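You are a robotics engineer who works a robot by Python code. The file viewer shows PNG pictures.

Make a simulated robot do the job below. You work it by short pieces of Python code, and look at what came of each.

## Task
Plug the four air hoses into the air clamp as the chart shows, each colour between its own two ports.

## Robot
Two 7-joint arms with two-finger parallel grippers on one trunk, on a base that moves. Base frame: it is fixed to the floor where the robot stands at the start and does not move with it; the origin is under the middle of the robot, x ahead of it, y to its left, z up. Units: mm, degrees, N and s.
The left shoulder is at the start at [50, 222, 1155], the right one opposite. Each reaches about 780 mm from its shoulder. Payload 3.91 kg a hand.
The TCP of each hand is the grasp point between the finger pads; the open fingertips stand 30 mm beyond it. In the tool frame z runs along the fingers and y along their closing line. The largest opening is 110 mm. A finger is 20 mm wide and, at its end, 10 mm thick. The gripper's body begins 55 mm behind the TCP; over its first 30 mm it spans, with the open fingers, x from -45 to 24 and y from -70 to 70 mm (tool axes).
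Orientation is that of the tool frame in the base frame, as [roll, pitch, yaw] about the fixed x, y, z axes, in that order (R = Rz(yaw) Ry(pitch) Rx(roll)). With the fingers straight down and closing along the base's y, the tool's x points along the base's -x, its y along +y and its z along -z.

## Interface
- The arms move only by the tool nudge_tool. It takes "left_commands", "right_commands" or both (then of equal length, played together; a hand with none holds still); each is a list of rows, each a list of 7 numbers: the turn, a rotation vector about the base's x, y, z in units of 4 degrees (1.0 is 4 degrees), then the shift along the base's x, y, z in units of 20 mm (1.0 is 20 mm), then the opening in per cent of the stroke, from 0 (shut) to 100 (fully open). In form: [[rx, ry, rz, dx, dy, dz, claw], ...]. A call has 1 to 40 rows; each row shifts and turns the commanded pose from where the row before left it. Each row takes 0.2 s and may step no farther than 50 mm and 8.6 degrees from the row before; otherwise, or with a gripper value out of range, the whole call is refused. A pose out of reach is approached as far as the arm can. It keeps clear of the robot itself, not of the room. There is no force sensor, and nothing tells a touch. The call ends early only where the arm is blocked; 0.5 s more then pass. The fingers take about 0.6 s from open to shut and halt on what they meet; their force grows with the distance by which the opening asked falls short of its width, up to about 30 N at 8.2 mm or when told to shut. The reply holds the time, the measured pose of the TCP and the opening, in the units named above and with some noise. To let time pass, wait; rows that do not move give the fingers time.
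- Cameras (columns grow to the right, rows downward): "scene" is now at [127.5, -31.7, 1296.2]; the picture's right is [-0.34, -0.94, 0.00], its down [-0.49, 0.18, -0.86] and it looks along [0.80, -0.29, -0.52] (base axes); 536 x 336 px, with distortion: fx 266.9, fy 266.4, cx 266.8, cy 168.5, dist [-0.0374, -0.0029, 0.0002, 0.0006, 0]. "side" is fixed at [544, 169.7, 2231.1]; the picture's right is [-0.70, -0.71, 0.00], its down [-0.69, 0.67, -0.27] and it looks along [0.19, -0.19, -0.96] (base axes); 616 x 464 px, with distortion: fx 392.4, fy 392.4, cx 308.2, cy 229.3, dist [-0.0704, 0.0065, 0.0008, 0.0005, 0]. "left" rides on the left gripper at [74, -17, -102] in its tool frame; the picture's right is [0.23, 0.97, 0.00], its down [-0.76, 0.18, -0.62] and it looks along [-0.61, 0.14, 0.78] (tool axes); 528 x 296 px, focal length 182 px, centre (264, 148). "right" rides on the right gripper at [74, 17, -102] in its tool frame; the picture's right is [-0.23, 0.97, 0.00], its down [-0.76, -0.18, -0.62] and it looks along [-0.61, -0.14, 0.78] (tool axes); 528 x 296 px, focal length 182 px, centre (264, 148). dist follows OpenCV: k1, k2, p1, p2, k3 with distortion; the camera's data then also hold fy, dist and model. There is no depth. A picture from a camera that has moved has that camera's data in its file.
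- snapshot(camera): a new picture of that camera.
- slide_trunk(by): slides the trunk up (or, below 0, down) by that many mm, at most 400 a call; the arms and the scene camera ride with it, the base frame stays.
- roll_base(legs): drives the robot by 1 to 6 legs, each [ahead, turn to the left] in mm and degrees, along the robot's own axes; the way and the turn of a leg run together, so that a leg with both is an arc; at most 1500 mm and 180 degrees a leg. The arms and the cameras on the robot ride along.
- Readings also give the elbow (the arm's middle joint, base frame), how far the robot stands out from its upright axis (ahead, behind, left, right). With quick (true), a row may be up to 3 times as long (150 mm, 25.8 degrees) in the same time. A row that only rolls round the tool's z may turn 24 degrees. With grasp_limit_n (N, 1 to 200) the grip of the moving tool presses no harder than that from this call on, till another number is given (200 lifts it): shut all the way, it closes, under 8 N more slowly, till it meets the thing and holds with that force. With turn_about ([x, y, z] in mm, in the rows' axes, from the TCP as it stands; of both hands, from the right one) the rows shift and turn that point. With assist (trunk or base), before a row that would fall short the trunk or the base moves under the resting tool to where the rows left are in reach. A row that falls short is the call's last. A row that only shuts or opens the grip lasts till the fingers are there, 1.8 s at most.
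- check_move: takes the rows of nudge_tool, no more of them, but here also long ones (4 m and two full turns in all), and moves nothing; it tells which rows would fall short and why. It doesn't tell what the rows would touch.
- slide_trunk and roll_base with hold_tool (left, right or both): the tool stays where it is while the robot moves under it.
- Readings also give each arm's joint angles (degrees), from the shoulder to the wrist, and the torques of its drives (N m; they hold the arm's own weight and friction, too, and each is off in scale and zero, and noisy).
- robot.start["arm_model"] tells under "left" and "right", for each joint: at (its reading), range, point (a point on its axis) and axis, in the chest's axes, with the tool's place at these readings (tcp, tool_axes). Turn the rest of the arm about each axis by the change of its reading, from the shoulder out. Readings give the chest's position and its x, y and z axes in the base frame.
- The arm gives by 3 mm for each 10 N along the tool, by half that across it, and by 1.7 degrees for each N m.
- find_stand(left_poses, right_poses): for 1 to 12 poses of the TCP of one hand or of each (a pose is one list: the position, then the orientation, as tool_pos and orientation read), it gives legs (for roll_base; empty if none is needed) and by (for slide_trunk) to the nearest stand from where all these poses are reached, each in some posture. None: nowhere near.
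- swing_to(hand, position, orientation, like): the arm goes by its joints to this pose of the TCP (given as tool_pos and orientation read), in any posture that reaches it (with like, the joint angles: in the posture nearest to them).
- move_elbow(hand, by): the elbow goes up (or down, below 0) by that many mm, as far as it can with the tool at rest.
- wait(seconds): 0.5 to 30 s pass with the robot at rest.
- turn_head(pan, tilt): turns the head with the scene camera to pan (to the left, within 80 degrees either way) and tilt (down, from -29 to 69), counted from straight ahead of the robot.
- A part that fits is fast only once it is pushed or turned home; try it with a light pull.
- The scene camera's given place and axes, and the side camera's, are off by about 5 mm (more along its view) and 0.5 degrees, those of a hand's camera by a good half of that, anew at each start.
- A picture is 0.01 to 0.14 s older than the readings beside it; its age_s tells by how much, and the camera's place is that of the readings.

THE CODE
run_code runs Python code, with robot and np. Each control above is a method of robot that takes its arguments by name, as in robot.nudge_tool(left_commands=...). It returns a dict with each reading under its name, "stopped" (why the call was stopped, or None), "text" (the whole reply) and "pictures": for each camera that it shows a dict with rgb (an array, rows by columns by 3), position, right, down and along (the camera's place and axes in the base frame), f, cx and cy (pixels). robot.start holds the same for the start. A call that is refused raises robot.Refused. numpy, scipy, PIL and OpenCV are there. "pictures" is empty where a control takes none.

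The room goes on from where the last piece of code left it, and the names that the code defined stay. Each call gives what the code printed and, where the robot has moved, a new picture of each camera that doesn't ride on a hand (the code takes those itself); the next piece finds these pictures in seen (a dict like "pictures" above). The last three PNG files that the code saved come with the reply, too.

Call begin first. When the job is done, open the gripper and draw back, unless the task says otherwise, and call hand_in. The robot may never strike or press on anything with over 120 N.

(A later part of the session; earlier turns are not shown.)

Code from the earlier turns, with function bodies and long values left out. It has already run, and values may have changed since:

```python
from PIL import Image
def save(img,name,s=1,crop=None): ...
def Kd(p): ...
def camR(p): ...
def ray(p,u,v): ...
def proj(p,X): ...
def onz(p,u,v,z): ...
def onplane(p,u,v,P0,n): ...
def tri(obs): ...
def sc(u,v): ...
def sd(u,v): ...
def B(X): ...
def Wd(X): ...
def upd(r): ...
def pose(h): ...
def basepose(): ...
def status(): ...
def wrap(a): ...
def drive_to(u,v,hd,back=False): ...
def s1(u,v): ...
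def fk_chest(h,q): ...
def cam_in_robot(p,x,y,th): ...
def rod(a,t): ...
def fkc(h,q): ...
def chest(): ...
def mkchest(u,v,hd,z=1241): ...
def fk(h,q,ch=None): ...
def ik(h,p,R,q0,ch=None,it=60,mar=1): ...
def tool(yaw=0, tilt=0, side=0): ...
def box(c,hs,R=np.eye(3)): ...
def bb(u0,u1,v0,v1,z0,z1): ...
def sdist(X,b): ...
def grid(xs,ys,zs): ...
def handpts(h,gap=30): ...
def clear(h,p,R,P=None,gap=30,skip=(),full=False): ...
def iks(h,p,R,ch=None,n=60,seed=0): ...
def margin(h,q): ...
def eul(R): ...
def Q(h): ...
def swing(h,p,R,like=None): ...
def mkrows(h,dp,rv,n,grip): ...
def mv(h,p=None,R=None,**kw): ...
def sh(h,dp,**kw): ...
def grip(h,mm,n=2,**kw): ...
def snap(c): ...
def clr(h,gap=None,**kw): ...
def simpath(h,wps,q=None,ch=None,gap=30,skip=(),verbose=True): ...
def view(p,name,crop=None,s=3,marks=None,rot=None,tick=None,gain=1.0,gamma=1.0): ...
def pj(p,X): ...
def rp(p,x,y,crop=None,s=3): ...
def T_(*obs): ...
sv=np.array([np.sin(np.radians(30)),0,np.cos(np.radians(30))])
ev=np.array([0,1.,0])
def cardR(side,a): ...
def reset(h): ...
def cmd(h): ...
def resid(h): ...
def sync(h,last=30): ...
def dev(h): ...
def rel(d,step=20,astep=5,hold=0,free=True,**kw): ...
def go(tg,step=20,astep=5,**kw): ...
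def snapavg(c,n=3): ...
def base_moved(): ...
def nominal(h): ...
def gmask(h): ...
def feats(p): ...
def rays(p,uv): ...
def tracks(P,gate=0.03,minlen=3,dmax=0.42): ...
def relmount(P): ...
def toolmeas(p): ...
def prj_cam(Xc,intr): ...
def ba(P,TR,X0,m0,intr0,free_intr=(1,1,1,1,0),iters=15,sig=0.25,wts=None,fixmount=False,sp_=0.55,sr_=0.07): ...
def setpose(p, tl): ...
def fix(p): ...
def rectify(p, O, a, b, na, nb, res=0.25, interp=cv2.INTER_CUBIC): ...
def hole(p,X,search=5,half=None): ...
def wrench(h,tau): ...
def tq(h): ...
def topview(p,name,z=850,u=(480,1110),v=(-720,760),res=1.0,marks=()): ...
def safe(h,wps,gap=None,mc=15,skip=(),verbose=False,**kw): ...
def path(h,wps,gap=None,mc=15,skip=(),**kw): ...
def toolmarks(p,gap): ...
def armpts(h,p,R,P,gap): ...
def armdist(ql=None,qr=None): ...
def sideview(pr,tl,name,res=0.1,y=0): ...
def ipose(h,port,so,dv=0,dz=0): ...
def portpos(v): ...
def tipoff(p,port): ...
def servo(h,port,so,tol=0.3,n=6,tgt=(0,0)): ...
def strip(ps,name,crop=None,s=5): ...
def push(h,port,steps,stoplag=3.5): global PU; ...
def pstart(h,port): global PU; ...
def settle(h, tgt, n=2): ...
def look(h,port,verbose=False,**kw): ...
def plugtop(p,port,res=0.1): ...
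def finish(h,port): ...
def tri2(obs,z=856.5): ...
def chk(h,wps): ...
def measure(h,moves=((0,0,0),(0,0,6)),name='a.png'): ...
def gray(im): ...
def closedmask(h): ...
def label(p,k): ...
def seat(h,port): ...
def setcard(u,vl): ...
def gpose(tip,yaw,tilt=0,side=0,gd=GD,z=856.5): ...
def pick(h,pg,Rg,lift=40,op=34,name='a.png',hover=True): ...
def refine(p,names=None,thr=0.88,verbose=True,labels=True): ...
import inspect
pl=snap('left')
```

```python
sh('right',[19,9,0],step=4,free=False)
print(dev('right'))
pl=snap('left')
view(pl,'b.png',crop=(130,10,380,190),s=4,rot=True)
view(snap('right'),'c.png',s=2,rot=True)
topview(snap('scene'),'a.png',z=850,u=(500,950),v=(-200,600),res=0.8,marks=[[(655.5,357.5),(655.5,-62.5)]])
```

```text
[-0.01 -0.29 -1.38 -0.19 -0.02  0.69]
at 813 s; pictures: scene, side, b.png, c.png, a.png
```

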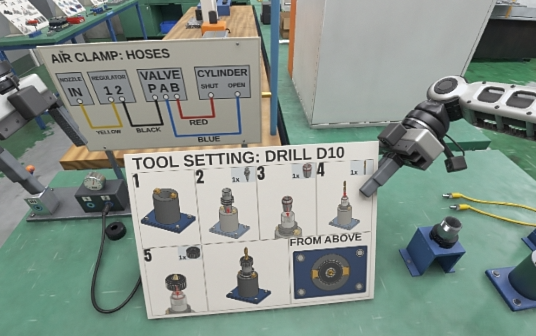

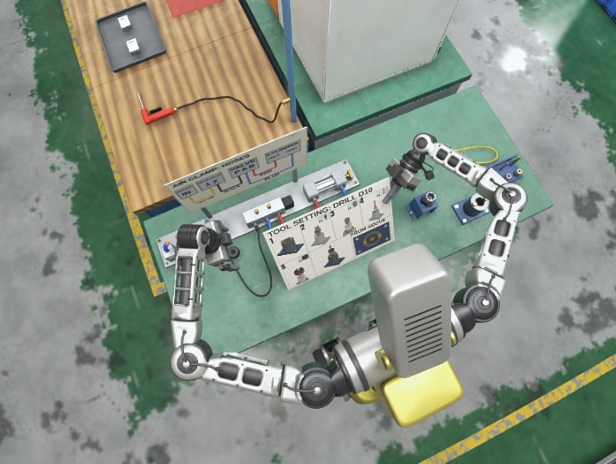

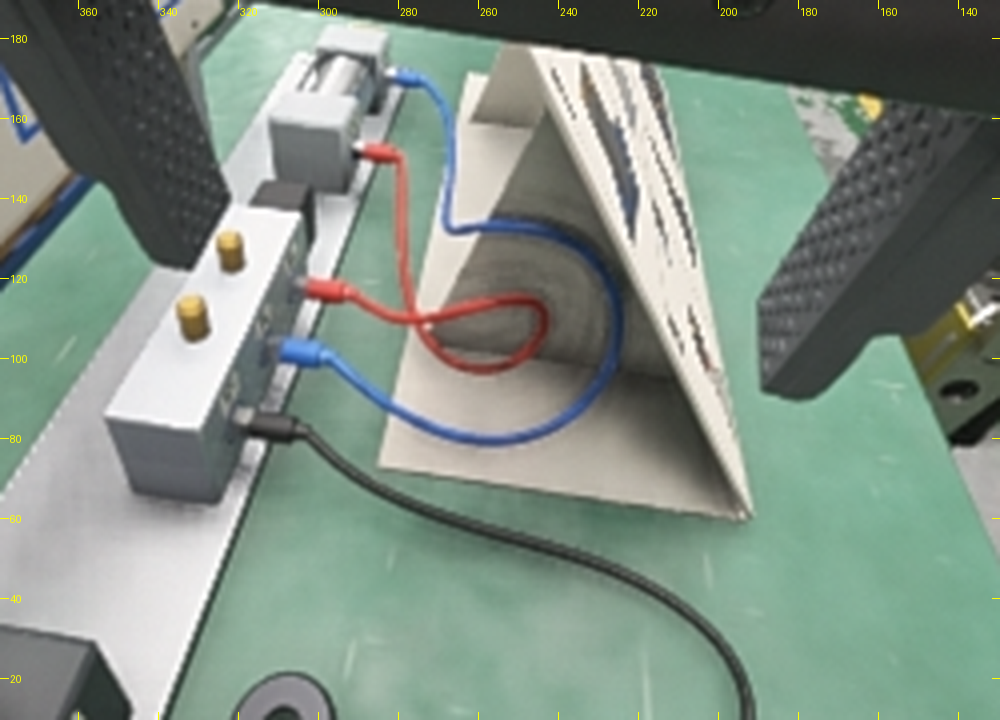

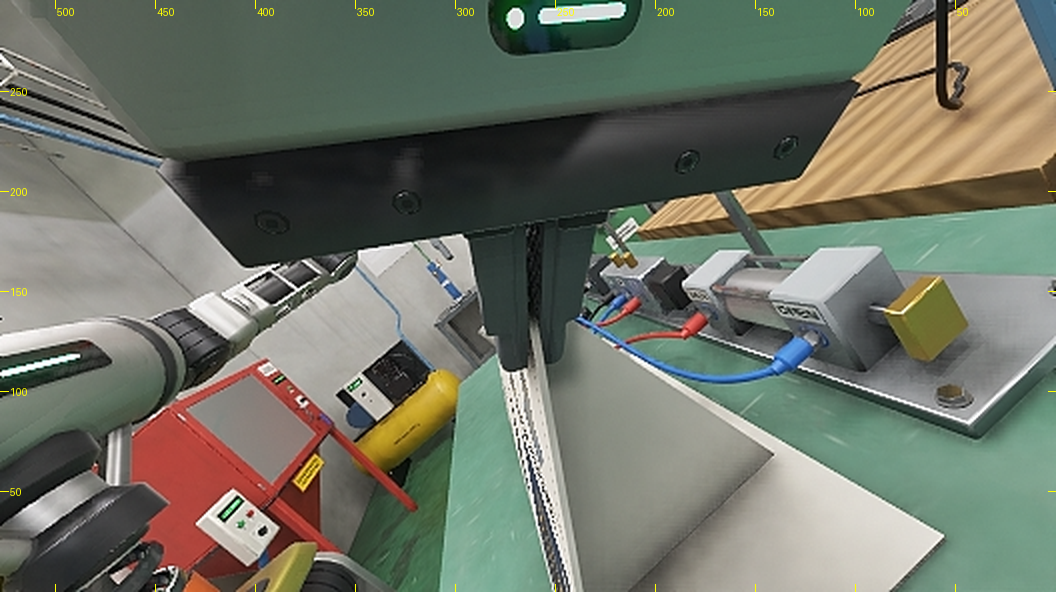

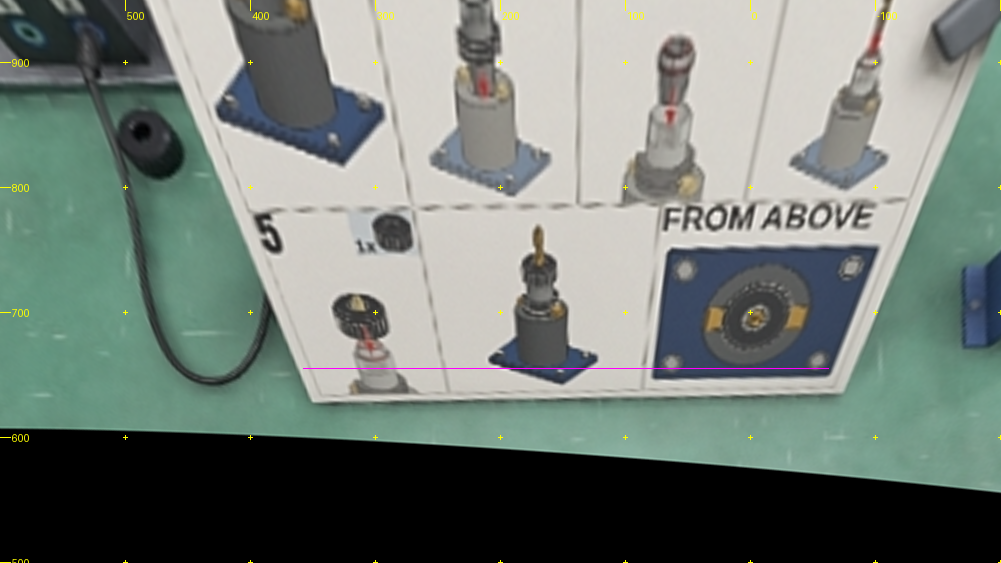

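```python
grip('right',50,n=3)
p0=snap('left')
sh('right',-ev*45+sv*25)
setcard(630,350)
upd(robot.wait(seconds=1.5))
pl=snap('left')
view(pl,'b.png',crop=(130,10,380,190),s=4,rot=True)
topview(snap('scene'),'a.png',z=850,u=(500,950),v=(-200,600),res=0.8,marks=[[(655.5,357.5),(655.5,-62.5)]])
status()
```

```text
t 816.8 base [296.89 155.16   0.6 ] chest [ 296.35  153.15 1242.9 ] trunk [-482.0, 0.0] out [568.0, 293.0, 524.0, 513.0]
left [ 770.95  457.76 1129.6 ] x [0.081, 0.964, -0.254] z [-0.026, -0.252, -0.967] gap 109.7 elb [ 515.25  617.28 1265.8 ] q [96.8, 57.6, -86.6, 85.3, 106.6, -93.8, -66.0]
right [ 756.8  -111.65 1077.4 ] x [-0.352, -0.709, -0.612] z [-0.355, 0.705, -0.613] gap 49.8 elb [ 544.42 -291.44 1243.1 ] q [91.9, 53.4, -103.4, 67.1, 146.2, -93.6, -66.9]
at 817 s; pictures: scene, side, b.png, a.png
```

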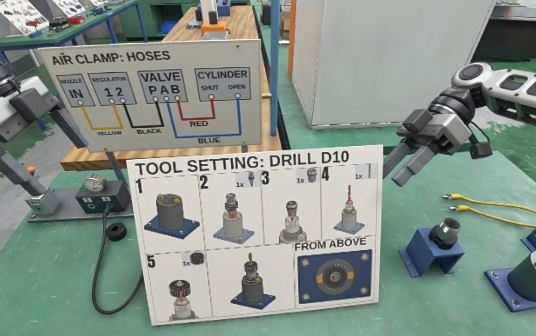

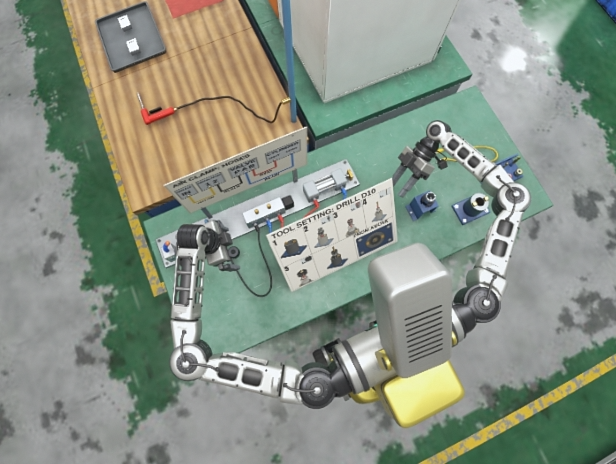

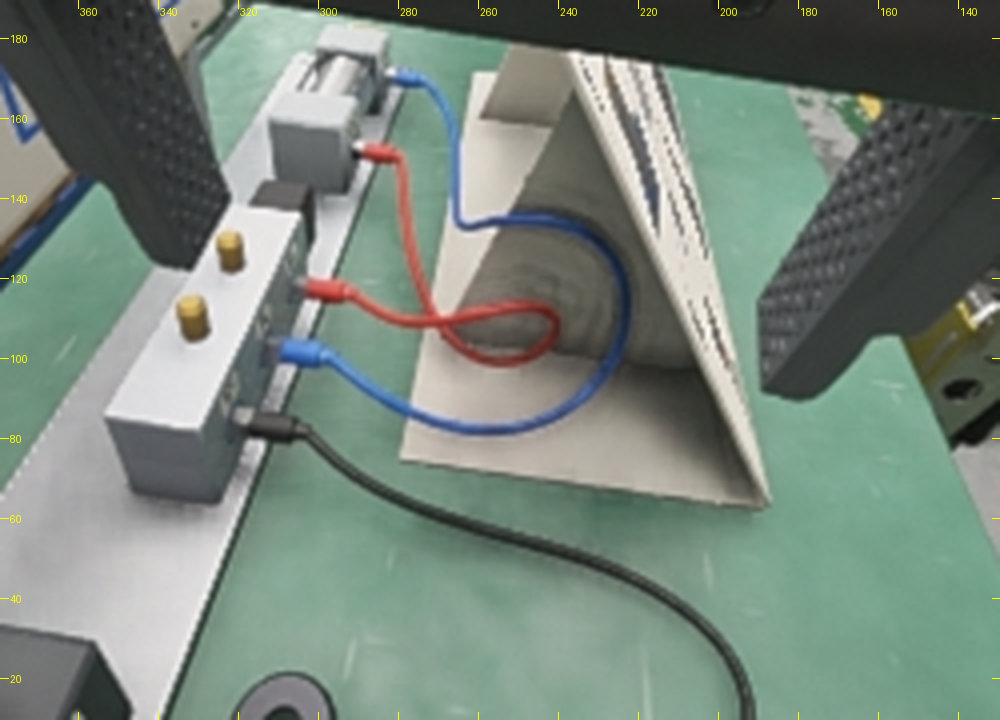

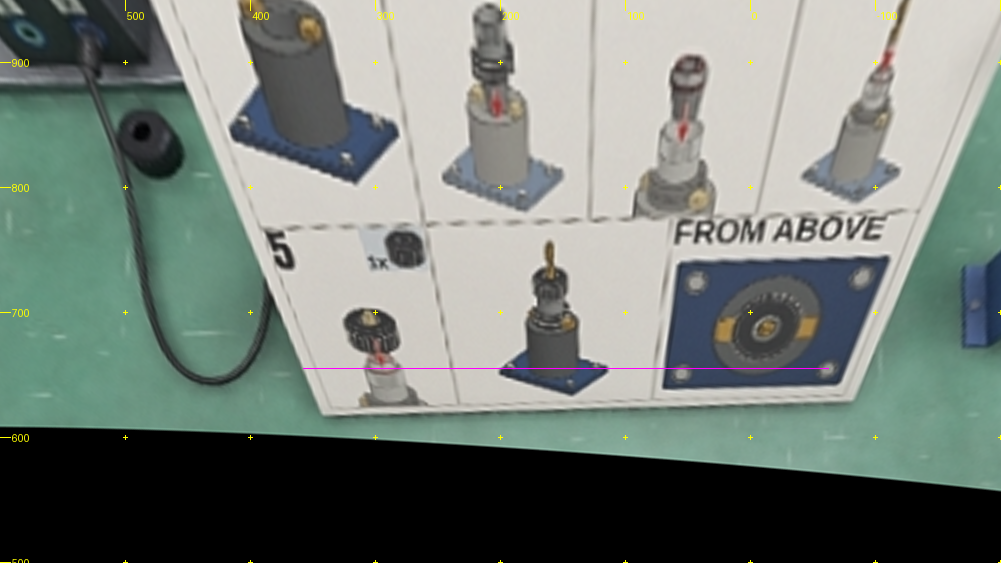

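```python
pa=snapavg('scene',3); la=snapavg('left',3)
upd(robot.wait(seconds=15))
pb=snapavg('scene',3); lb=snapavg('left',3)
ims=[topview(p,None,z=850,u=(590,700),v=(-120,400),res=0.4,marks=[[(655.5,357.5),(655.5,-62.5)]]) for p in (pa,pb)]
W=Image.new('RGB',(ims[0].width,ims[0].height*2)); W.paste(ims[0],(0,0)); W.paste(ims[1],(0,ims[0].height)); W.save('a.png')
view(lb,'b.png',crop=(130,10,380,190),s=4,rot=True)
```

```text
at 832 s; pictures: scene, side, a.png, b.png
```

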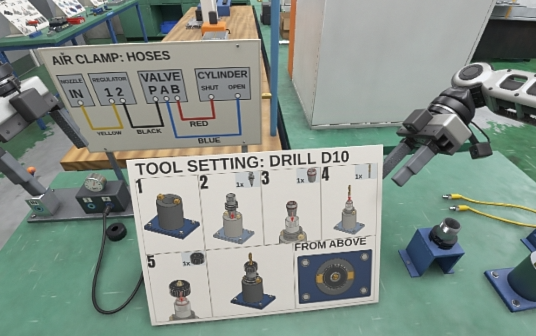

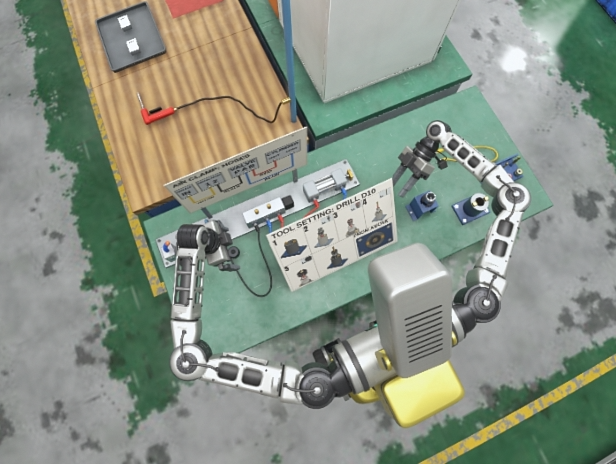

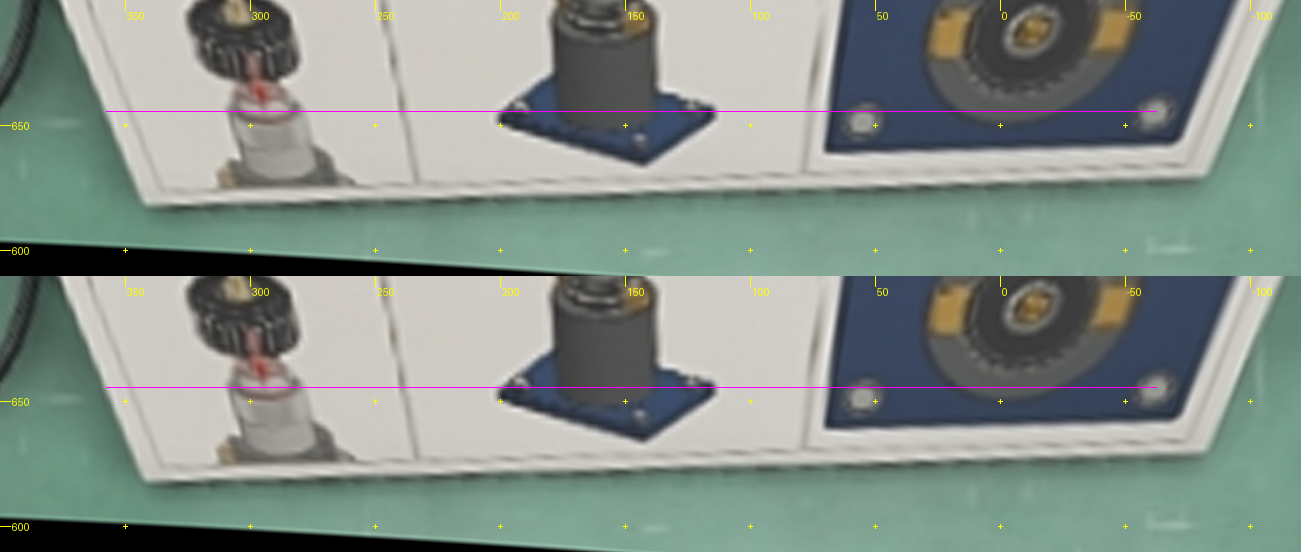

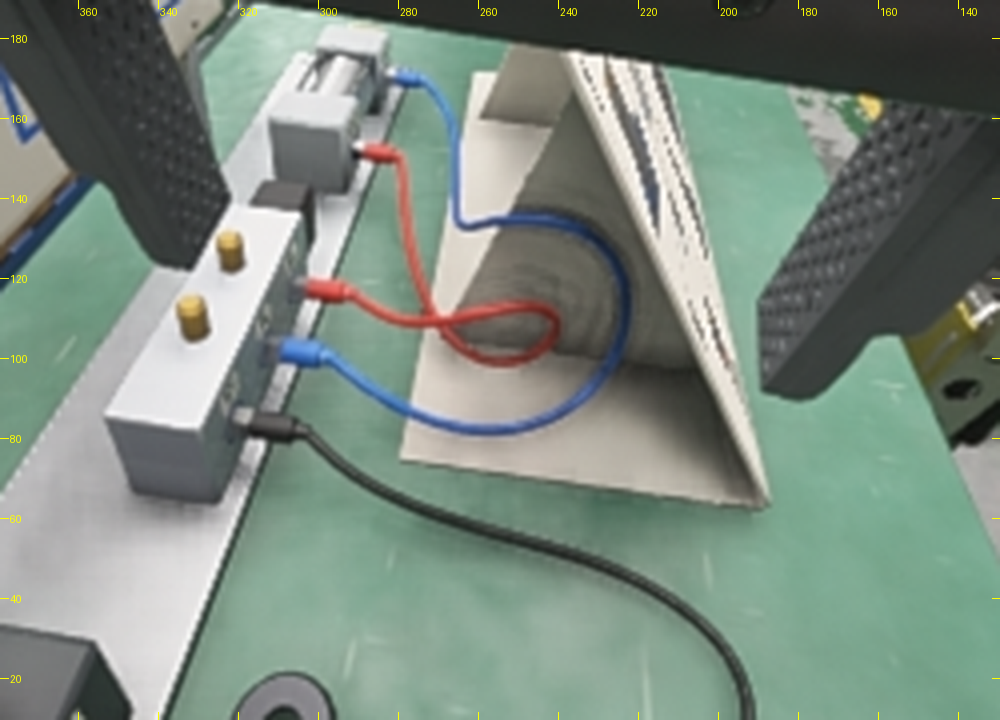

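```python
s0=robot.start['pictures']['side']; s1=snapavg('side',3)
print(s1.keys())
a=view(s0,None,crop=(250,160,420,310),s=4); b=view(s1,None,crop=(250,160,420,310),s=4)
W=Image.new('RGB',(a.width*2,a.height)); W.paste(a,(0,0)); W.paste(b,(a.width,0)); W.save('a.png')
s0b=dict(s1); s0b['rgb']=s0['rgb']
ims=[topview(p,None,z=1115,u=(720,860),v=(-120,400),res=0.4) for p in (s0b,s1)]
W=Image.new('RGB',(ims[0].width,ims[0].height*2)); W.paste(ims[0],(0,0)); W.paste(ims[1],(0,ims[0].height)); W.save('b.png')
```

```text
dict_keys(['position', 'right', 'down', 'along', 'f', 'cx', 'cy', 'fy', 'dist', 'model', 'age_s', 'rgb', 'cam', 'id'])
at 832 s; pictures: a.png, b.png
```

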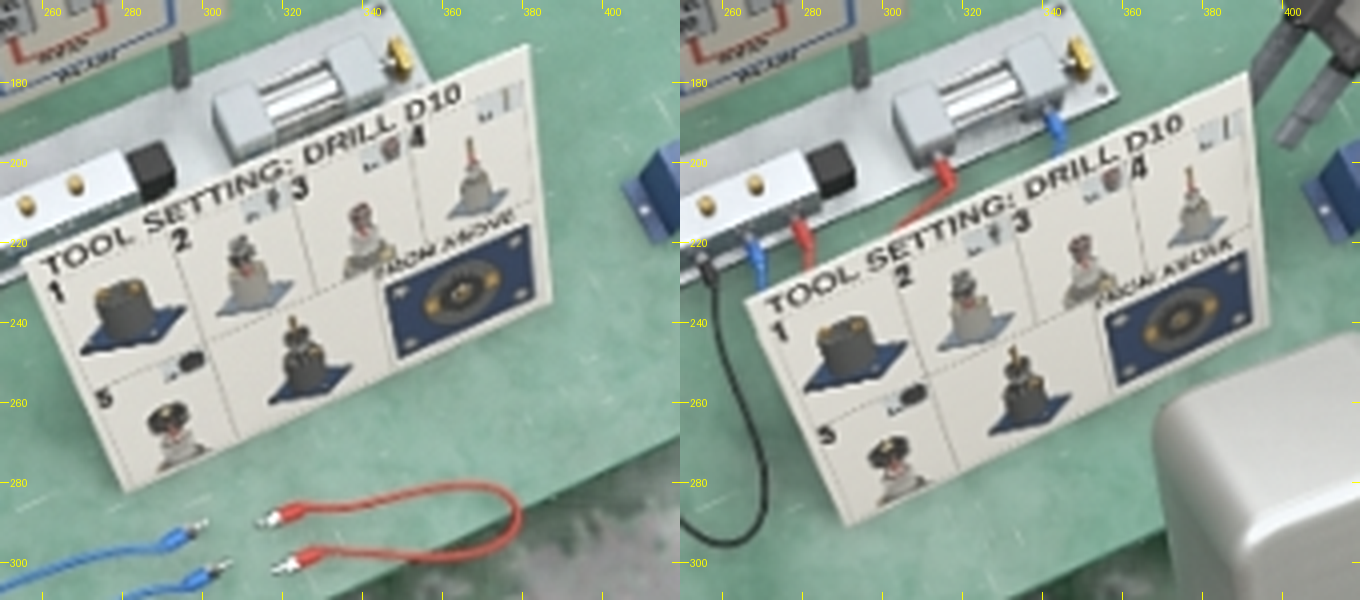

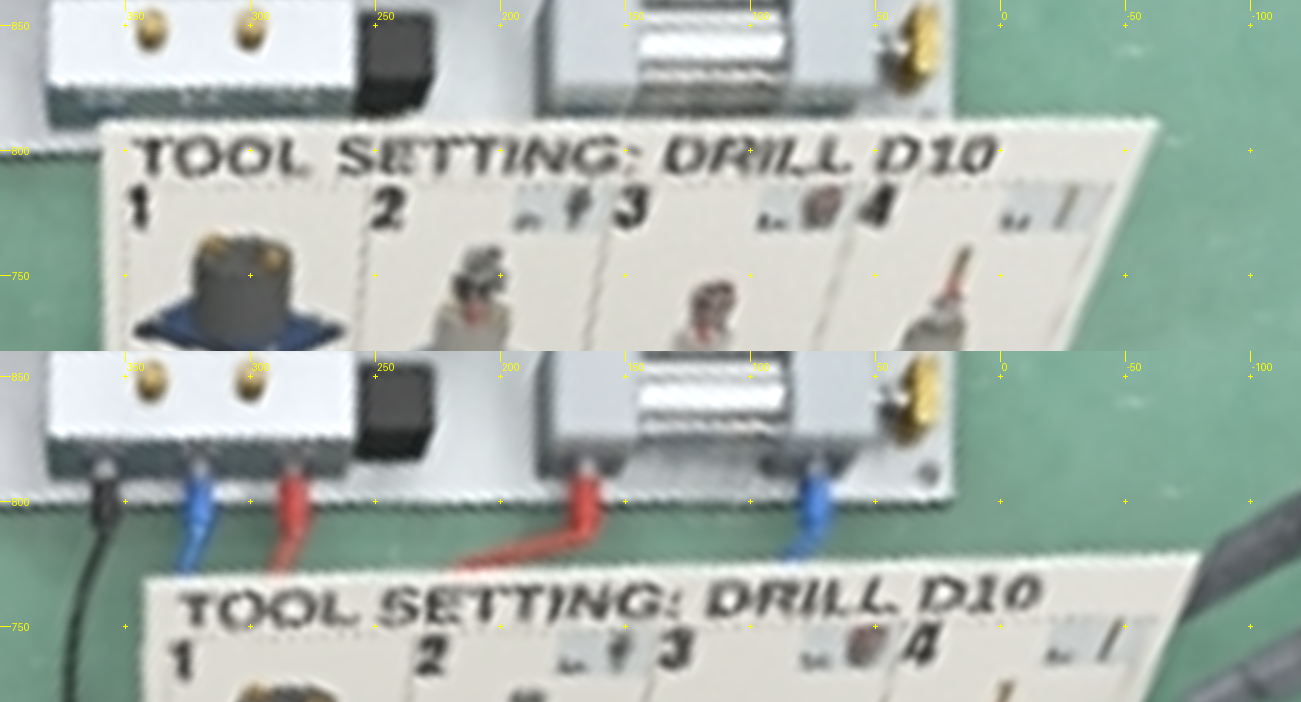

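```python
setcard(617,341)
print(tool(90,-10).round(2), tool(90,-10,10).round(2))
wps=[(np.array([790,-130,1180.]),tool(90,-25)),(np.array([860,20,1170.]),tool(90,-15)),(np.array([860,110,1120.]),tool(90,-15))]
print(simpath('right',wps))
```

```text
[[-0.   -1.    0.  ]
 [-0.98  0.    0.17]
 [-0.17  0.   -0.98]] [[-0.03 -0.98 -0.17]
 [-0.98  0.    0.17]
 [-0.17  0.17 -0.97]]
right [ 790. -130. 1180.] ok True margin 21.1 (7.6, 'finger', 'card') [ 111.73   56.71 -101.75   79.52  123.31  -88.31  -65.43]
right [ 860.   20. 1170.] ok True margin 27.5 (33.5, 'finger', 'card') [ 109.04   25.89 -103.68   61.36  119.72  -85.2   -55.33]
right [ 860.  110. 1120.] ok True margin 31.2 (44.0, 'body', 'hchart') [ 103.88   14.59 -104.54   58.58  118.36  -77.79  -48.65]
[(True, 21.085435850033804, (7.6, 'finger', 'card'), array([ 111.73,   56.71, -101.75,   79.52,  123.31,  -88.31,  -65.43])), (True, 27.51270477155282, (33.5, 'finger', 'card'), array([ 109.04,   25.89, -103.68,   61.36,  119.72,  -85.2 ,  -55.33])), (True, 31.224108725716277, (44.0, 'body', 'hchart'), array([ 103.88,   14.59, -104.54,   58.58,  118.36,  -77.79,  -48.65]))]
at 832 s; pictures: none, as the robot has not moved
```

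```python
sh('right',[0,-30,25])
path('right',[(np.array([790,-150,1190.]),tool(90,-25))]+wps[1:])
pr=snapavg('right',2); pl=snapavg('left',2)
view(pr,'a.png',s=2,rot=True)
view(pl,'b.png',crop=(130,10,380,190),s=4,rot=True)
status()
```

```text
t 838.6 base [296.89 155.16   0.6 ] chest [ 296.57  151.95 1238.6 ] trunk [-482.0, 0.0] out [618.0, 293.0, 524.0, 349.0]
left [ 770.88  457.95 1129.1 ] x [0.081, 0.964, -0.254] z [-0.026, -0.252, -0.967] gap 109.7 elb [ 514.55  617.13 1262.9 ] q [97.3, 57.5, -86.4, 85.1, 106.8, -94.4, -65.9]
right [ 859.14  111.52 1118.6 ] x [0.002, -0.966, -0.257] z [0.001, 0.257, -0.966] gap 49.8 elb [ 634.32 -119.63 1304.5 ] q [104.1, 14.6, -104.0, 59.0, 118.0, -78.2, -48.2]
at 839 s; pictures: scene, side, a.png, b.png
```

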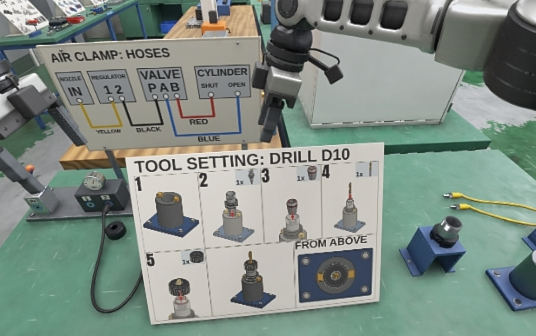

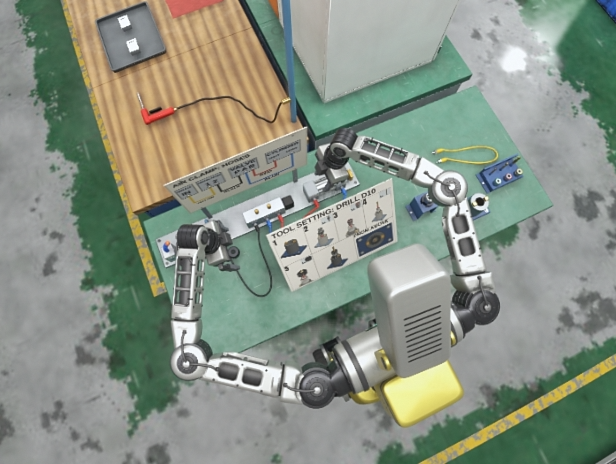

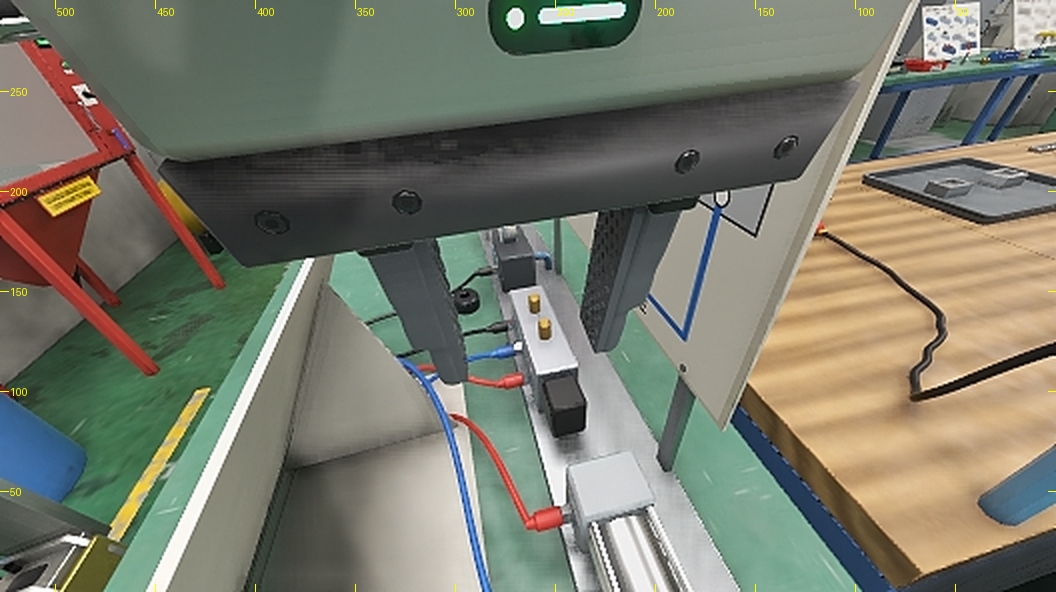

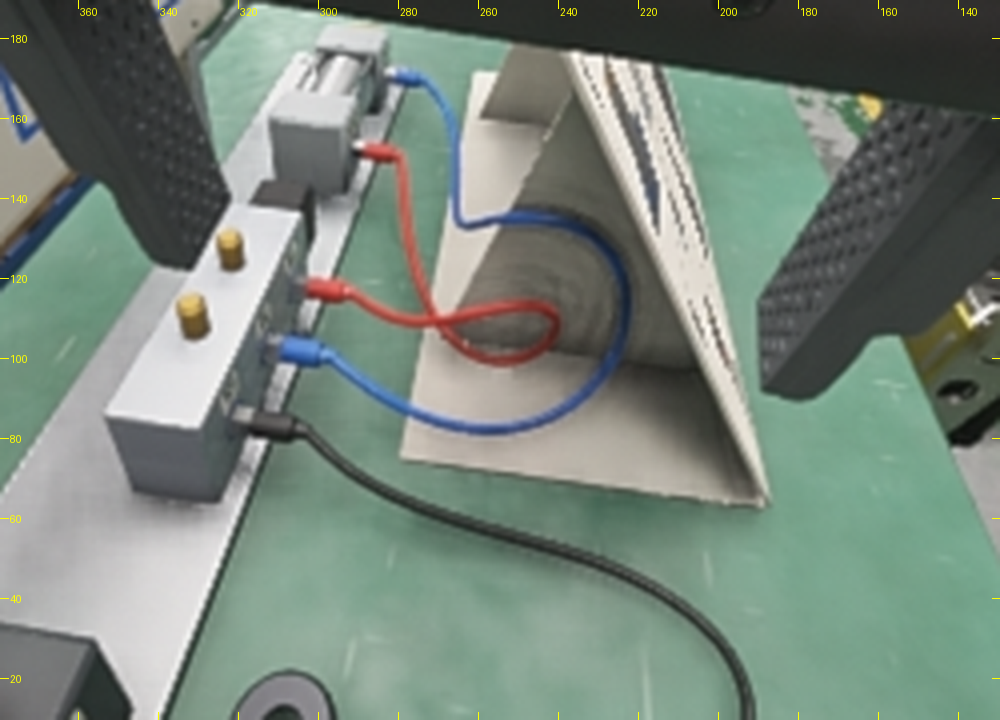

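```python
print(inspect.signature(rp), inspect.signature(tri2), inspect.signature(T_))
def raydir(p,uv):
    a=np.array(rp(p,uv,900.)) if False else None
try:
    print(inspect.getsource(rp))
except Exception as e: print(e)
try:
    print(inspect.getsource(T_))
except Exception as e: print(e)
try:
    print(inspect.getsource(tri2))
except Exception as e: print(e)
print({k:(np.round(v,2) if k!='rgb' and not isinstance(v,(str,type(None))) else None) for k,v in pr.items() if k!='rgb'})
print(pj(pr,[845,130,892]), pj(pl,[845,130,892]))
```

```text
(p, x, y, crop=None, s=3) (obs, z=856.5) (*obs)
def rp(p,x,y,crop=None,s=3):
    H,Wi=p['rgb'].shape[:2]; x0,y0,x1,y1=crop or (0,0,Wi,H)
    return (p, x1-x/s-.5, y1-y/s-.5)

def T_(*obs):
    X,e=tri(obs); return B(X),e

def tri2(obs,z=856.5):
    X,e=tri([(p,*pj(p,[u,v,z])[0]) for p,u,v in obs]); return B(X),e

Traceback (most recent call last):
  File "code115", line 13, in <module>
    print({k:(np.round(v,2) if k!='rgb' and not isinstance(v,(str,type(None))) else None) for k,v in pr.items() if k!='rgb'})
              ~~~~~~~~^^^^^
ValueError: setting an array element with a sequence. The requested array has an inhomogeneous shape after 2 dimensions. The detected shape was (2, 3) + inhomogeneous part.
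at 839 s; pictures: none, as the robot has not moved
```

```python
def curve3(pa,ptsa,pb,ptsb):
    # pts are pixel coords; dense-sample b, choose min triangulation error
    ptsb=np.array(ptsb,float); d=np.vstack([np.linspace(ptsb[i],ptsb[i+1],12,endpoint=False) for i in range(len(ptsb)-1)]+[ptsb[-1:]])
    out=[]
    for a in ptsa:
        best=None
        for b in d:
            X,e=T_((pa,*a),(pb,*b)); e=float(np.max(np.abs(e)))
            if best is None or e<best[1]: best=(X,e)
        out.append(best)
    return out
A_=[rp(pr,x,y,s=2)[1:] for x,y in [(488,590),(475,530),(462,470),(450,425),(440,400),(425,376),(408,362)]]
B_=[rp(pl,x,y,crop=(130,10,380,190),s=4)[1:] for x,y in [(422,80),(445,100),(456,135),(458,180),(458,215),(466,226),(490,222),(512,218),(540,217)]]
for X,e in curve3(pr,A_,pl,B_): print(X.round(1),round(e,2))
A_=[rp(pr,x,y,s=2)[1:] for x,y in [(528,520),(510,485),(490,448),(470,425),(455,417)]]
B_=[rp(pl,x,y,crop=(130,10,380,190),s=4)[1:] for x,y in [(400,155),(405,200),(412,250),(428,305),(450,335),(480,358)]]
for X,e in curve3(pr,A_,pl,B_): print('red',X.round(1),round(e,2))
```

```text
[817.6  91.8 910.8] 0.06
[815.1 119.9 931.1] 0.05
[812.2 150.6 952.7] 0.25
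[808.6 176.8 969.2] 0.06
[802.8 198.  972.9] 0.04
[784.3 255.6 940.9] 0.08
[771.1 265.8 952.8] 0.19
red [848.6 133.1 889.7] 3.43
red [842.  155.  906.2] 1.21
red [832.1 188.  910. ] 0.09
red [815.3 232.4 884.9] 0.15
red [799.5 257.4 868.9] 0.0
at 839 s; pictures: none, as the robot has not moved
```

```python
grip('right',36,n=2)
path('right',[(np.array([838,120,1130.]),tool(90,-10))],mc=12)
p1=snapavg('right',2)
path('right',[(np.array([880,120,1120.]),tool(90,-10)),(np.array([880,130,1040.]),tool(90,-10))],mc=12)
p2=snapavg('right',2)
view(p1,'a.png',crop=(220,0,380,160),s=5,rot=True); view(p2,'b.png',crop=(240,0,400,160),s=5,rot=True)
print(clr('right'))
```

```text
[(26.7, 'body', 'hchart'), (36.5, 'body', 'card'), (49.5, 'wrist', 'hchart'), (56.0, 'fore', 'hchart'), (59.9, 'j7', 'hchart')]
at 843 s; pictures: scene, side, a.png, b.png
```

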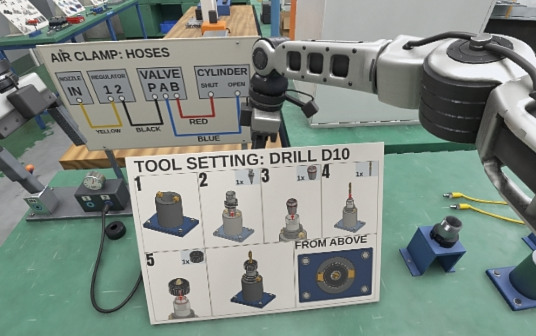

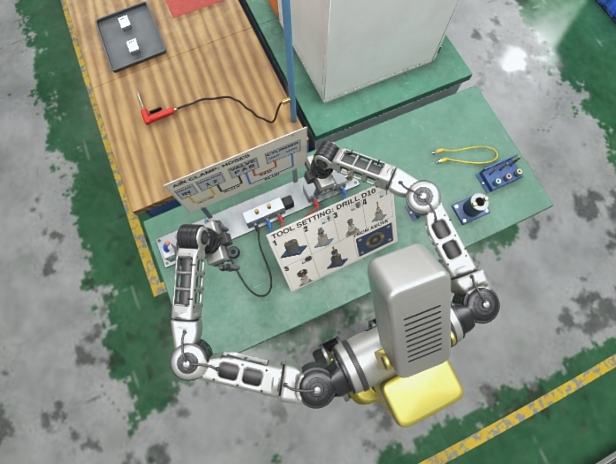

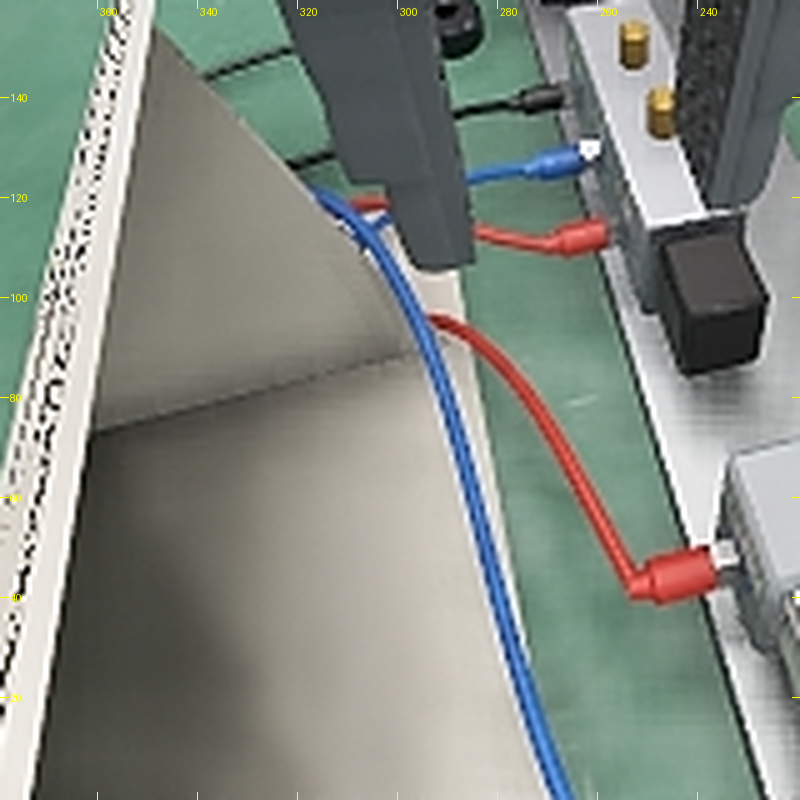

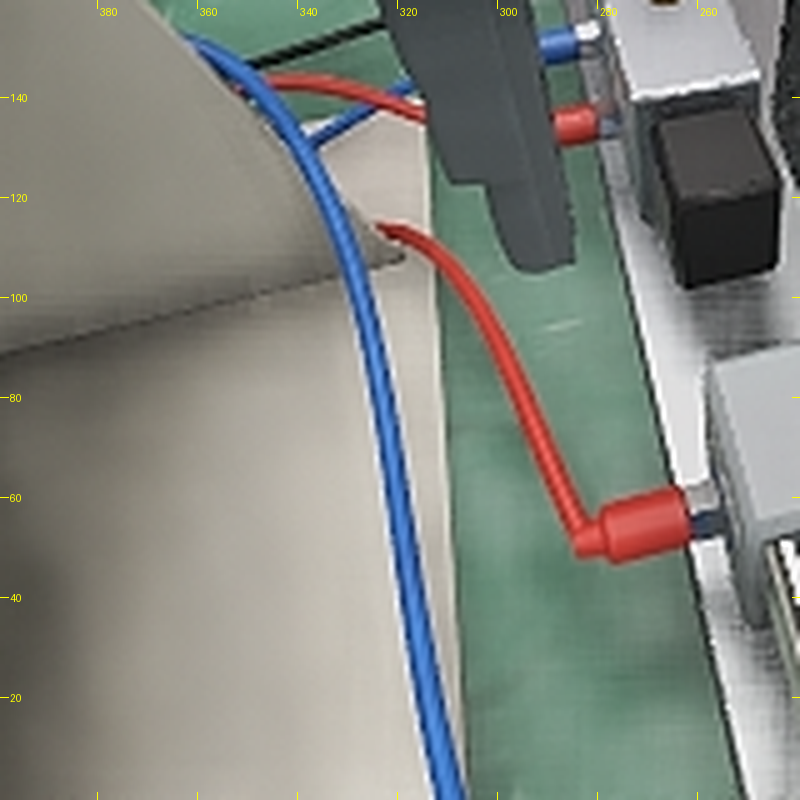

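```python
c1=(220,0,380,160); c2=(240,0,400,160)
A_=[rp(p2,x,y,crop=c2,s=5)[1:] for x,y in [(450,795),(428,690),(410,580),(396,480),(380,380),(362,290),(336,215),(305,150),(262,88),(225,58),(190,42)]]
B_=[rp(p1,x,y,crop=c1,s=5)[1:] for x,y in [(562,795),(525,690),(497,590),(470,490),(445,400),(420,325),(395,270),(362,228),(338,205),(315,193)]]
C=curve3(p2,A_,p1,B_)
for X,e in C: print(X.round(1),round(e,2), pj(pl,X).round(1))
view(pl,'b.png',crop=(130,10,380,190),s=4,rot=True,marks=[pj(pl,X) for X,e in C])
```

```text
[815.8  87.5 885.8] 0.06 [[267.4 156.9]]
[811.3 108.5 883.5] 0.37 [[267.  152.3]]
[807.7 132.5 884.4] 0.5 [[267.  147.8]]
[804.8 156.2 887.5] 0.06 [[267.2 143.5]]
[801.3 183.3 892. ] 0.02 [[267.3 138.5]]
[797.8 208.2 900.6] 0.17 [[267.2 134.7]]
[793.5 227.1 914.4] 0.35 [[266.4 133.7]]
[789.9 235.1 934.8] 0.09 [[264.8 137.8]]
[777.8 257.6 941.7] 0.0 [[260.6 133. ]]
[777.6 243.7 965.8] 0.0 [[259.  145.4]]
[ 789.3  202.7 1003.1] 0.03 [[260.7 170.3]]
at 843 s; pictures: b.png
```

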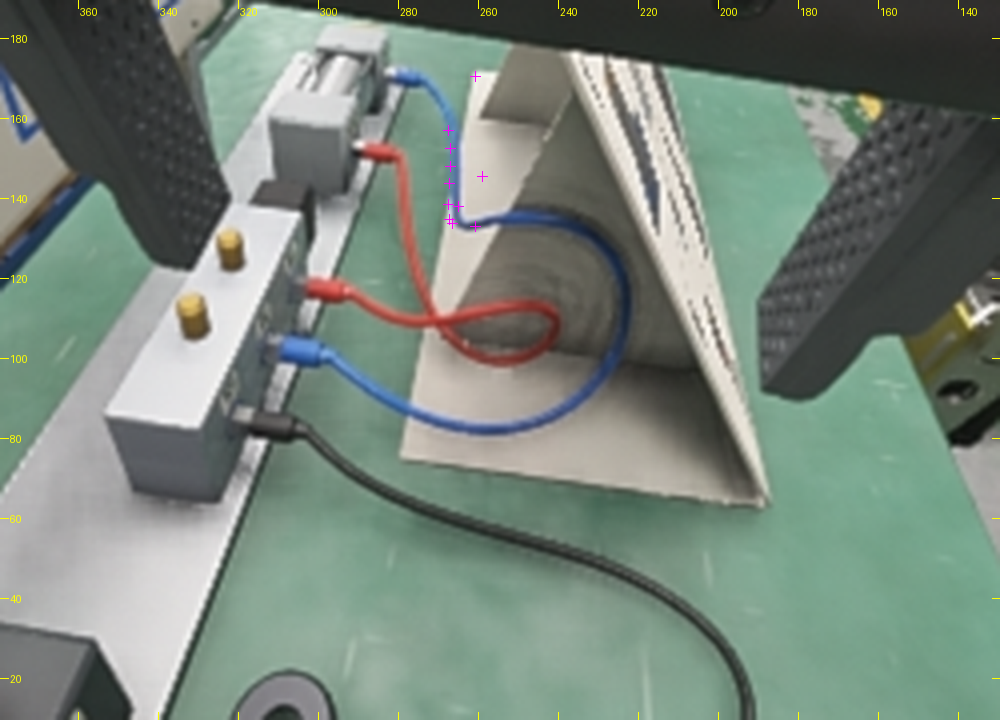

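```python
A_=[rp(p2,x,y,crop=c2,s=5)[1:] for x,y in [(560,500),(530,430),(500,360),(470,295),(435,250)]]
B_=[rp(p1,x,y,crop=c1,s=5)[1:] for x,y in [(635,585),(595,510),(555,440),(515,378),(475,340),(432,320)]]
for X,e in curve3(p2,A_,p1,B_): print('red',X.round(1),round(e,2))
hp=np.array([798.5,188,893.])
for side in (8,12,16):
    Rg=tool(100,-15,side); pg=hp-Rg[:,2]*19
    print(side,pg.round(1),Rg.round(2).tolist())
    simpath('right',[(pg-Rg[:,2]*90,Rg),(pg-Rg[:,2]*40,Rg),(pg,Rg),(np.array([840,110,1020.]),tool(95,-30,5)),(np.array([850,70,1070.]),tool(90,-40,0))],gap=24)
```

```text
red [847.3 132.3 907.6] 0.14
red [842.1 151.5 906.4] 0.17
red [835.7 175.7 901.3] 0.12
red [827.2 205.9 890.9] 0.02
red [812.  248.1 862.7] 0.03
8 [801.9 183.6 911.2] [[0.13, -0.98, -0.18], [-0.96, -0.17, 0.23], [-0.26, 0.14, -0.96]]
right [817.83 162.76 997.26] ok True margin 28.3 (-1.5, 'body', 'card') [  91.34    6.06 -106.91   54.51  118.31  -74.76  -55.36]
right [808.96 174.34 949.44] ok True margin 26.8 (-1.1, 'body', 'card') [  86.48    3.82 -108.67   52.86  116.48  -70.24  -55.5 ]
right [801.87 183.6  911.17] ok True margin 24.4 (-31.8, 'fore', 'card') [  82.22    1.36 -109.95   49.74  115.22  -67.13  -56.38]
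right [ 840.  110. 1020.] ok True margin 27.1 (-22.5, 'fore', 'card') [  89.3    21.39 -100.37   61.92  123.42  -68.01  -60.76]
right [ 850.   70. 1070.] ok True margin 37.2 (7.7, 'body', 'card') [ 90.43  33.46 -95.24  70.57 126.76 -62.99 -62.13]
12 [803.1 183.8 911. ] [[0.11, -0.96, -0.24], [-0.96, -0.17, 0.22], [-0.25, 0.21, -0.94]]
right [824.96 164.02 995.99] ok True margin 24.4 (8.7, 'body', 'card') [  89.35    1.35 -106.05   43.51  120.6   -81.09  -59.95]
right [812.82 175.02 948.74] ok True margin 23.0 (-1.2, 'fore', 'card') [  84.71   -0.04 -107.68   43.55  118.97  -76.21  -59.61]
right [803.11 183.82 910.95] ok True margin 21.0 (-33.1, 'fore', 'card') [  80.62   -2.01 -108.92   41.48  117.77  -72.87  -60.19]
right [ 840.  110. 1020.] ok True margin 24.3 (-23.4, 'fore', 'card') [  89.27   21.4  -100.31   61.92  123.36  -68.03  -60.74]
right [ 850.   70. 1070.] ok True margin 37.3 (7.7, 'body', 'card') [ 90.4   33.46 -95.18  70.57 126.71 -63.01 -62.11]
16 [804.3 184.  910.6] [[0.1, -0.95, -0.31], [-0.96, -0.17, 0.21], [-0.25, 0.28, -0.93]]
right [831.98 165.26 994.21] ok True margin 17.2 (20.5, 'body', 'card') [  86.74   -5.84 -105.56   27.45  122.2   -88.86  -66.35]
right [816.62 175.69 947.78] ok True margin 17.4 (-5.0, 'fore', 'card') [  82.51   -5.56 -106.92   30.89  120.89  -83.13  -64.76]
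right [804.34 184.04 910.64] ok True margin 16.2 (-35.1, 'fore', 'card') [  78.62   -6.76 -108.05   30.43  119.82  -79.42  -64.8 ]
right [ 840.  110. 1020.] ok True margin 20.8 (-24.4, 'fore', 'card') [  89.24   21.4  -100.24   61.92  123.29  -68.06  -60.72]
right [ 850.   70. 1070.] ok True margin 37.4 (7.7, 'body', 'card') [ 90.35  33.46 -95.1   70.57 126.64 -63.05 -62.08]
at 843 s; pictures: none, as the robot has not moved
```

```python
RR=cardR(-1,45)
pgc=np.array([623+117.0,-79+6,1056.9])
ppre=pgc-ev*55+sv*30
path('right',[(np.array([865,120,1130.]),tool(90,-10)),(np.array([860,20,1180.]),tool(90,-15)),(np.array([790,-160,1190.]),tool(90,-25)),(ppre+[0,-15,30],RR)],mc=12)
grip('right',50,n=1)
grip('left',40,n=3)
w=[(np.array([770,470,1100.]),tool(-90,-40)),(np.array([760,440,1000.]),tool(-90,-60))]
path('left',w)
l1=snapavg('left',2)
path('left',[(np.array([700,430,990.]),tool(-90,-60))])
l2=snapavg('left',2)
view(l1,'a.png',s=2,rot=True); view(l2,'b.png',s=2,rot=True)
status(); print(clr('left'))
```

```text
t 856.7 base [296.79 155.12   0.6 ] chest [ 295.37  152.9  1242.3 ] trunk [-482.0, 0.0] out [562.0, 293.0, 556.0, 521.0]
left [700.92 430.61 988.9 ] x [0.004, 0.509, -0.861] z [-0.003, -0.861, -0.509] gap 40.1 elb [ 435.93  652.14 1184.4 ] q [56.4, 71.3, -76.9, 88.2, 143.9, -66.6, -99.2]
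right [ 753.59 -144.05 1113.1 ] x [-0.356, -0.707, -0.612] z [-0.352, 0.707, -0.613] gap 49.8 elb [ 532.98 -303.21 1259.6 ] q [96.8, 55.9, -104.6, 64.6, 147.1, -99.8, -67.1]
[(58.2, 'finger', 'card'), (102.9, 'cam', 'bench'), (112.9, 'body', 'card'), (115.0, 'finger', 'bench'), (122.0, 'finger', 'nut')]
at 857 s; pictures: scene, side, a.png, b.png
```

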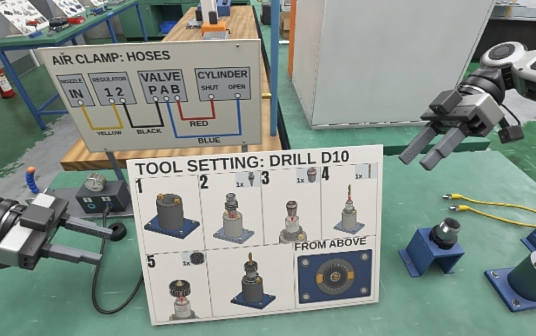

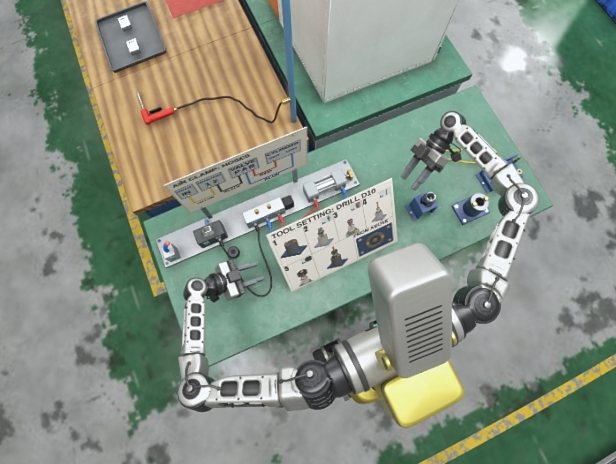

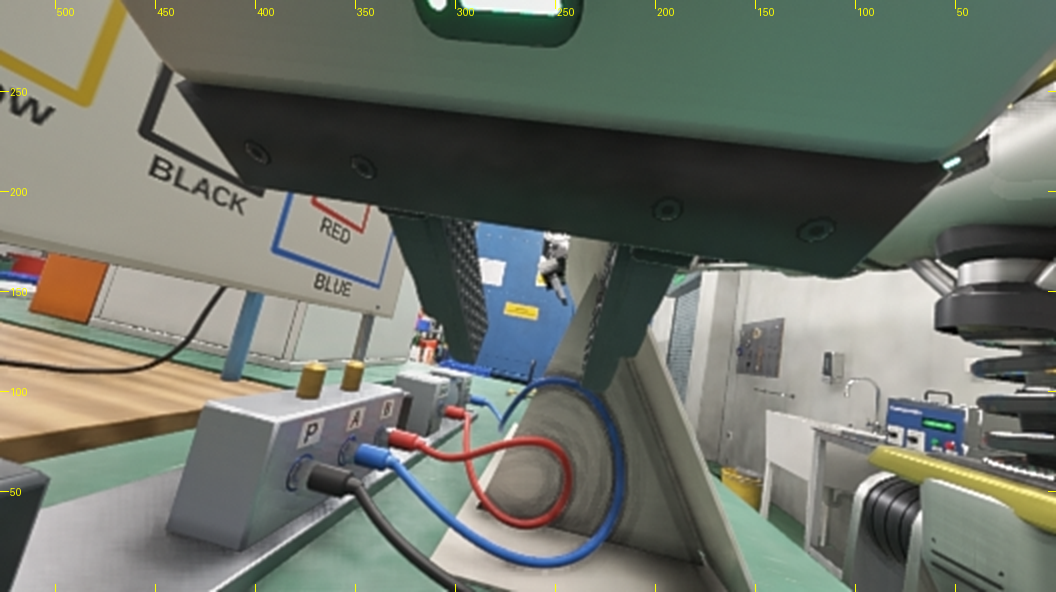

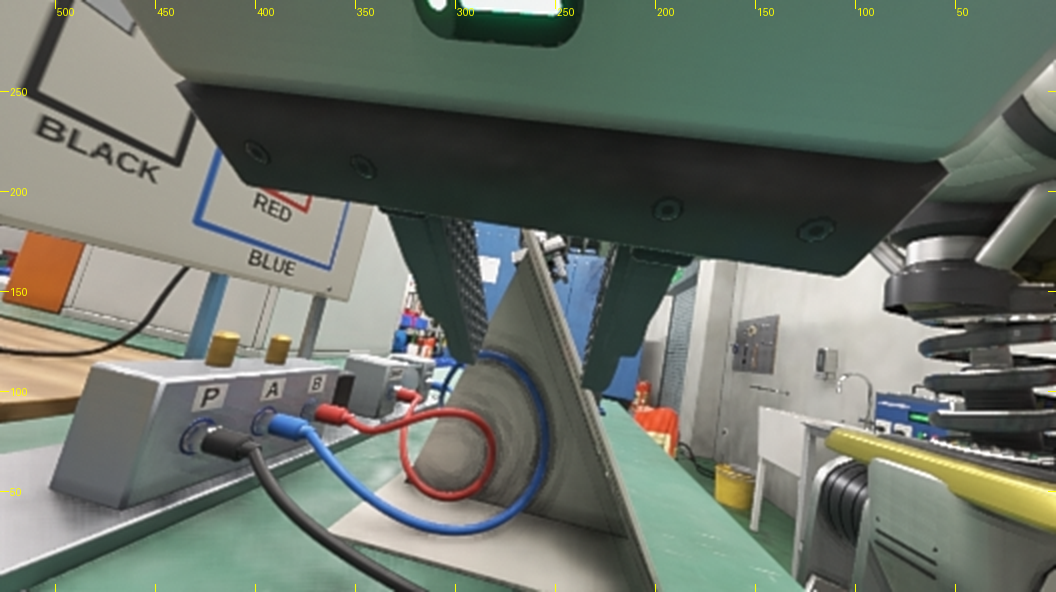

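```python
import cv2
def bluemask(p):
    im=p['rgb'].astype(float); return im[...,2]-np.maximum(im[...,0],im[...,1]*0.85)
A_=[rp(l2,x,y,s=2)[1:] for x,y in [(510,364),(528,383),(540,410),(544,440),(540,470),(528,497),(505,517),(475,528),(440,528),(400,516),(360,492),(330,460)]]
B_=[rp(l1,x,y,s=2)[1:] for x,y in [(555,380),(578,386),(598,403),(612,430),(619,462),(618,495),(609,526),(590,549),(562,561),(530,561),(495,549),(460,528),(430,500),(402,468)]]
C=curve3(l2,A_,l1,B_)
for X,e in C: print(X.round(1),round(e,2))
view(pl,'b.png',crop=(130,10,380,190),s=4,rot=True,marks=[pj(pl,X) for X,e in C])
view(l2,'a.png',crop=(220,10,400,140),s=6,rot=True,marks=[pj(l2,X) for X,e in C])
```

```text
[725.9 273.8 958.1] 0.11
[710.2 265.2 946.2] 0.32
[697.2 263.3 927.4] 0.05
[689.9 263.2 906.4] 0.29
[688.8 268.3 885.3] 0.36
[693.6 276.7 868.1] 0.22
[705.7 294.1 859.1] 0.07
[723.2 301.6 851. ] 0.01
[780.7 162.7 773.2] 0.24
[743.9 388.2 891.1] 0.57
[780.6 356.5 880.3] 0.01
[732.6 473.5 942.2] 0.01
at 857 s; pictures: b.png, a.png
```

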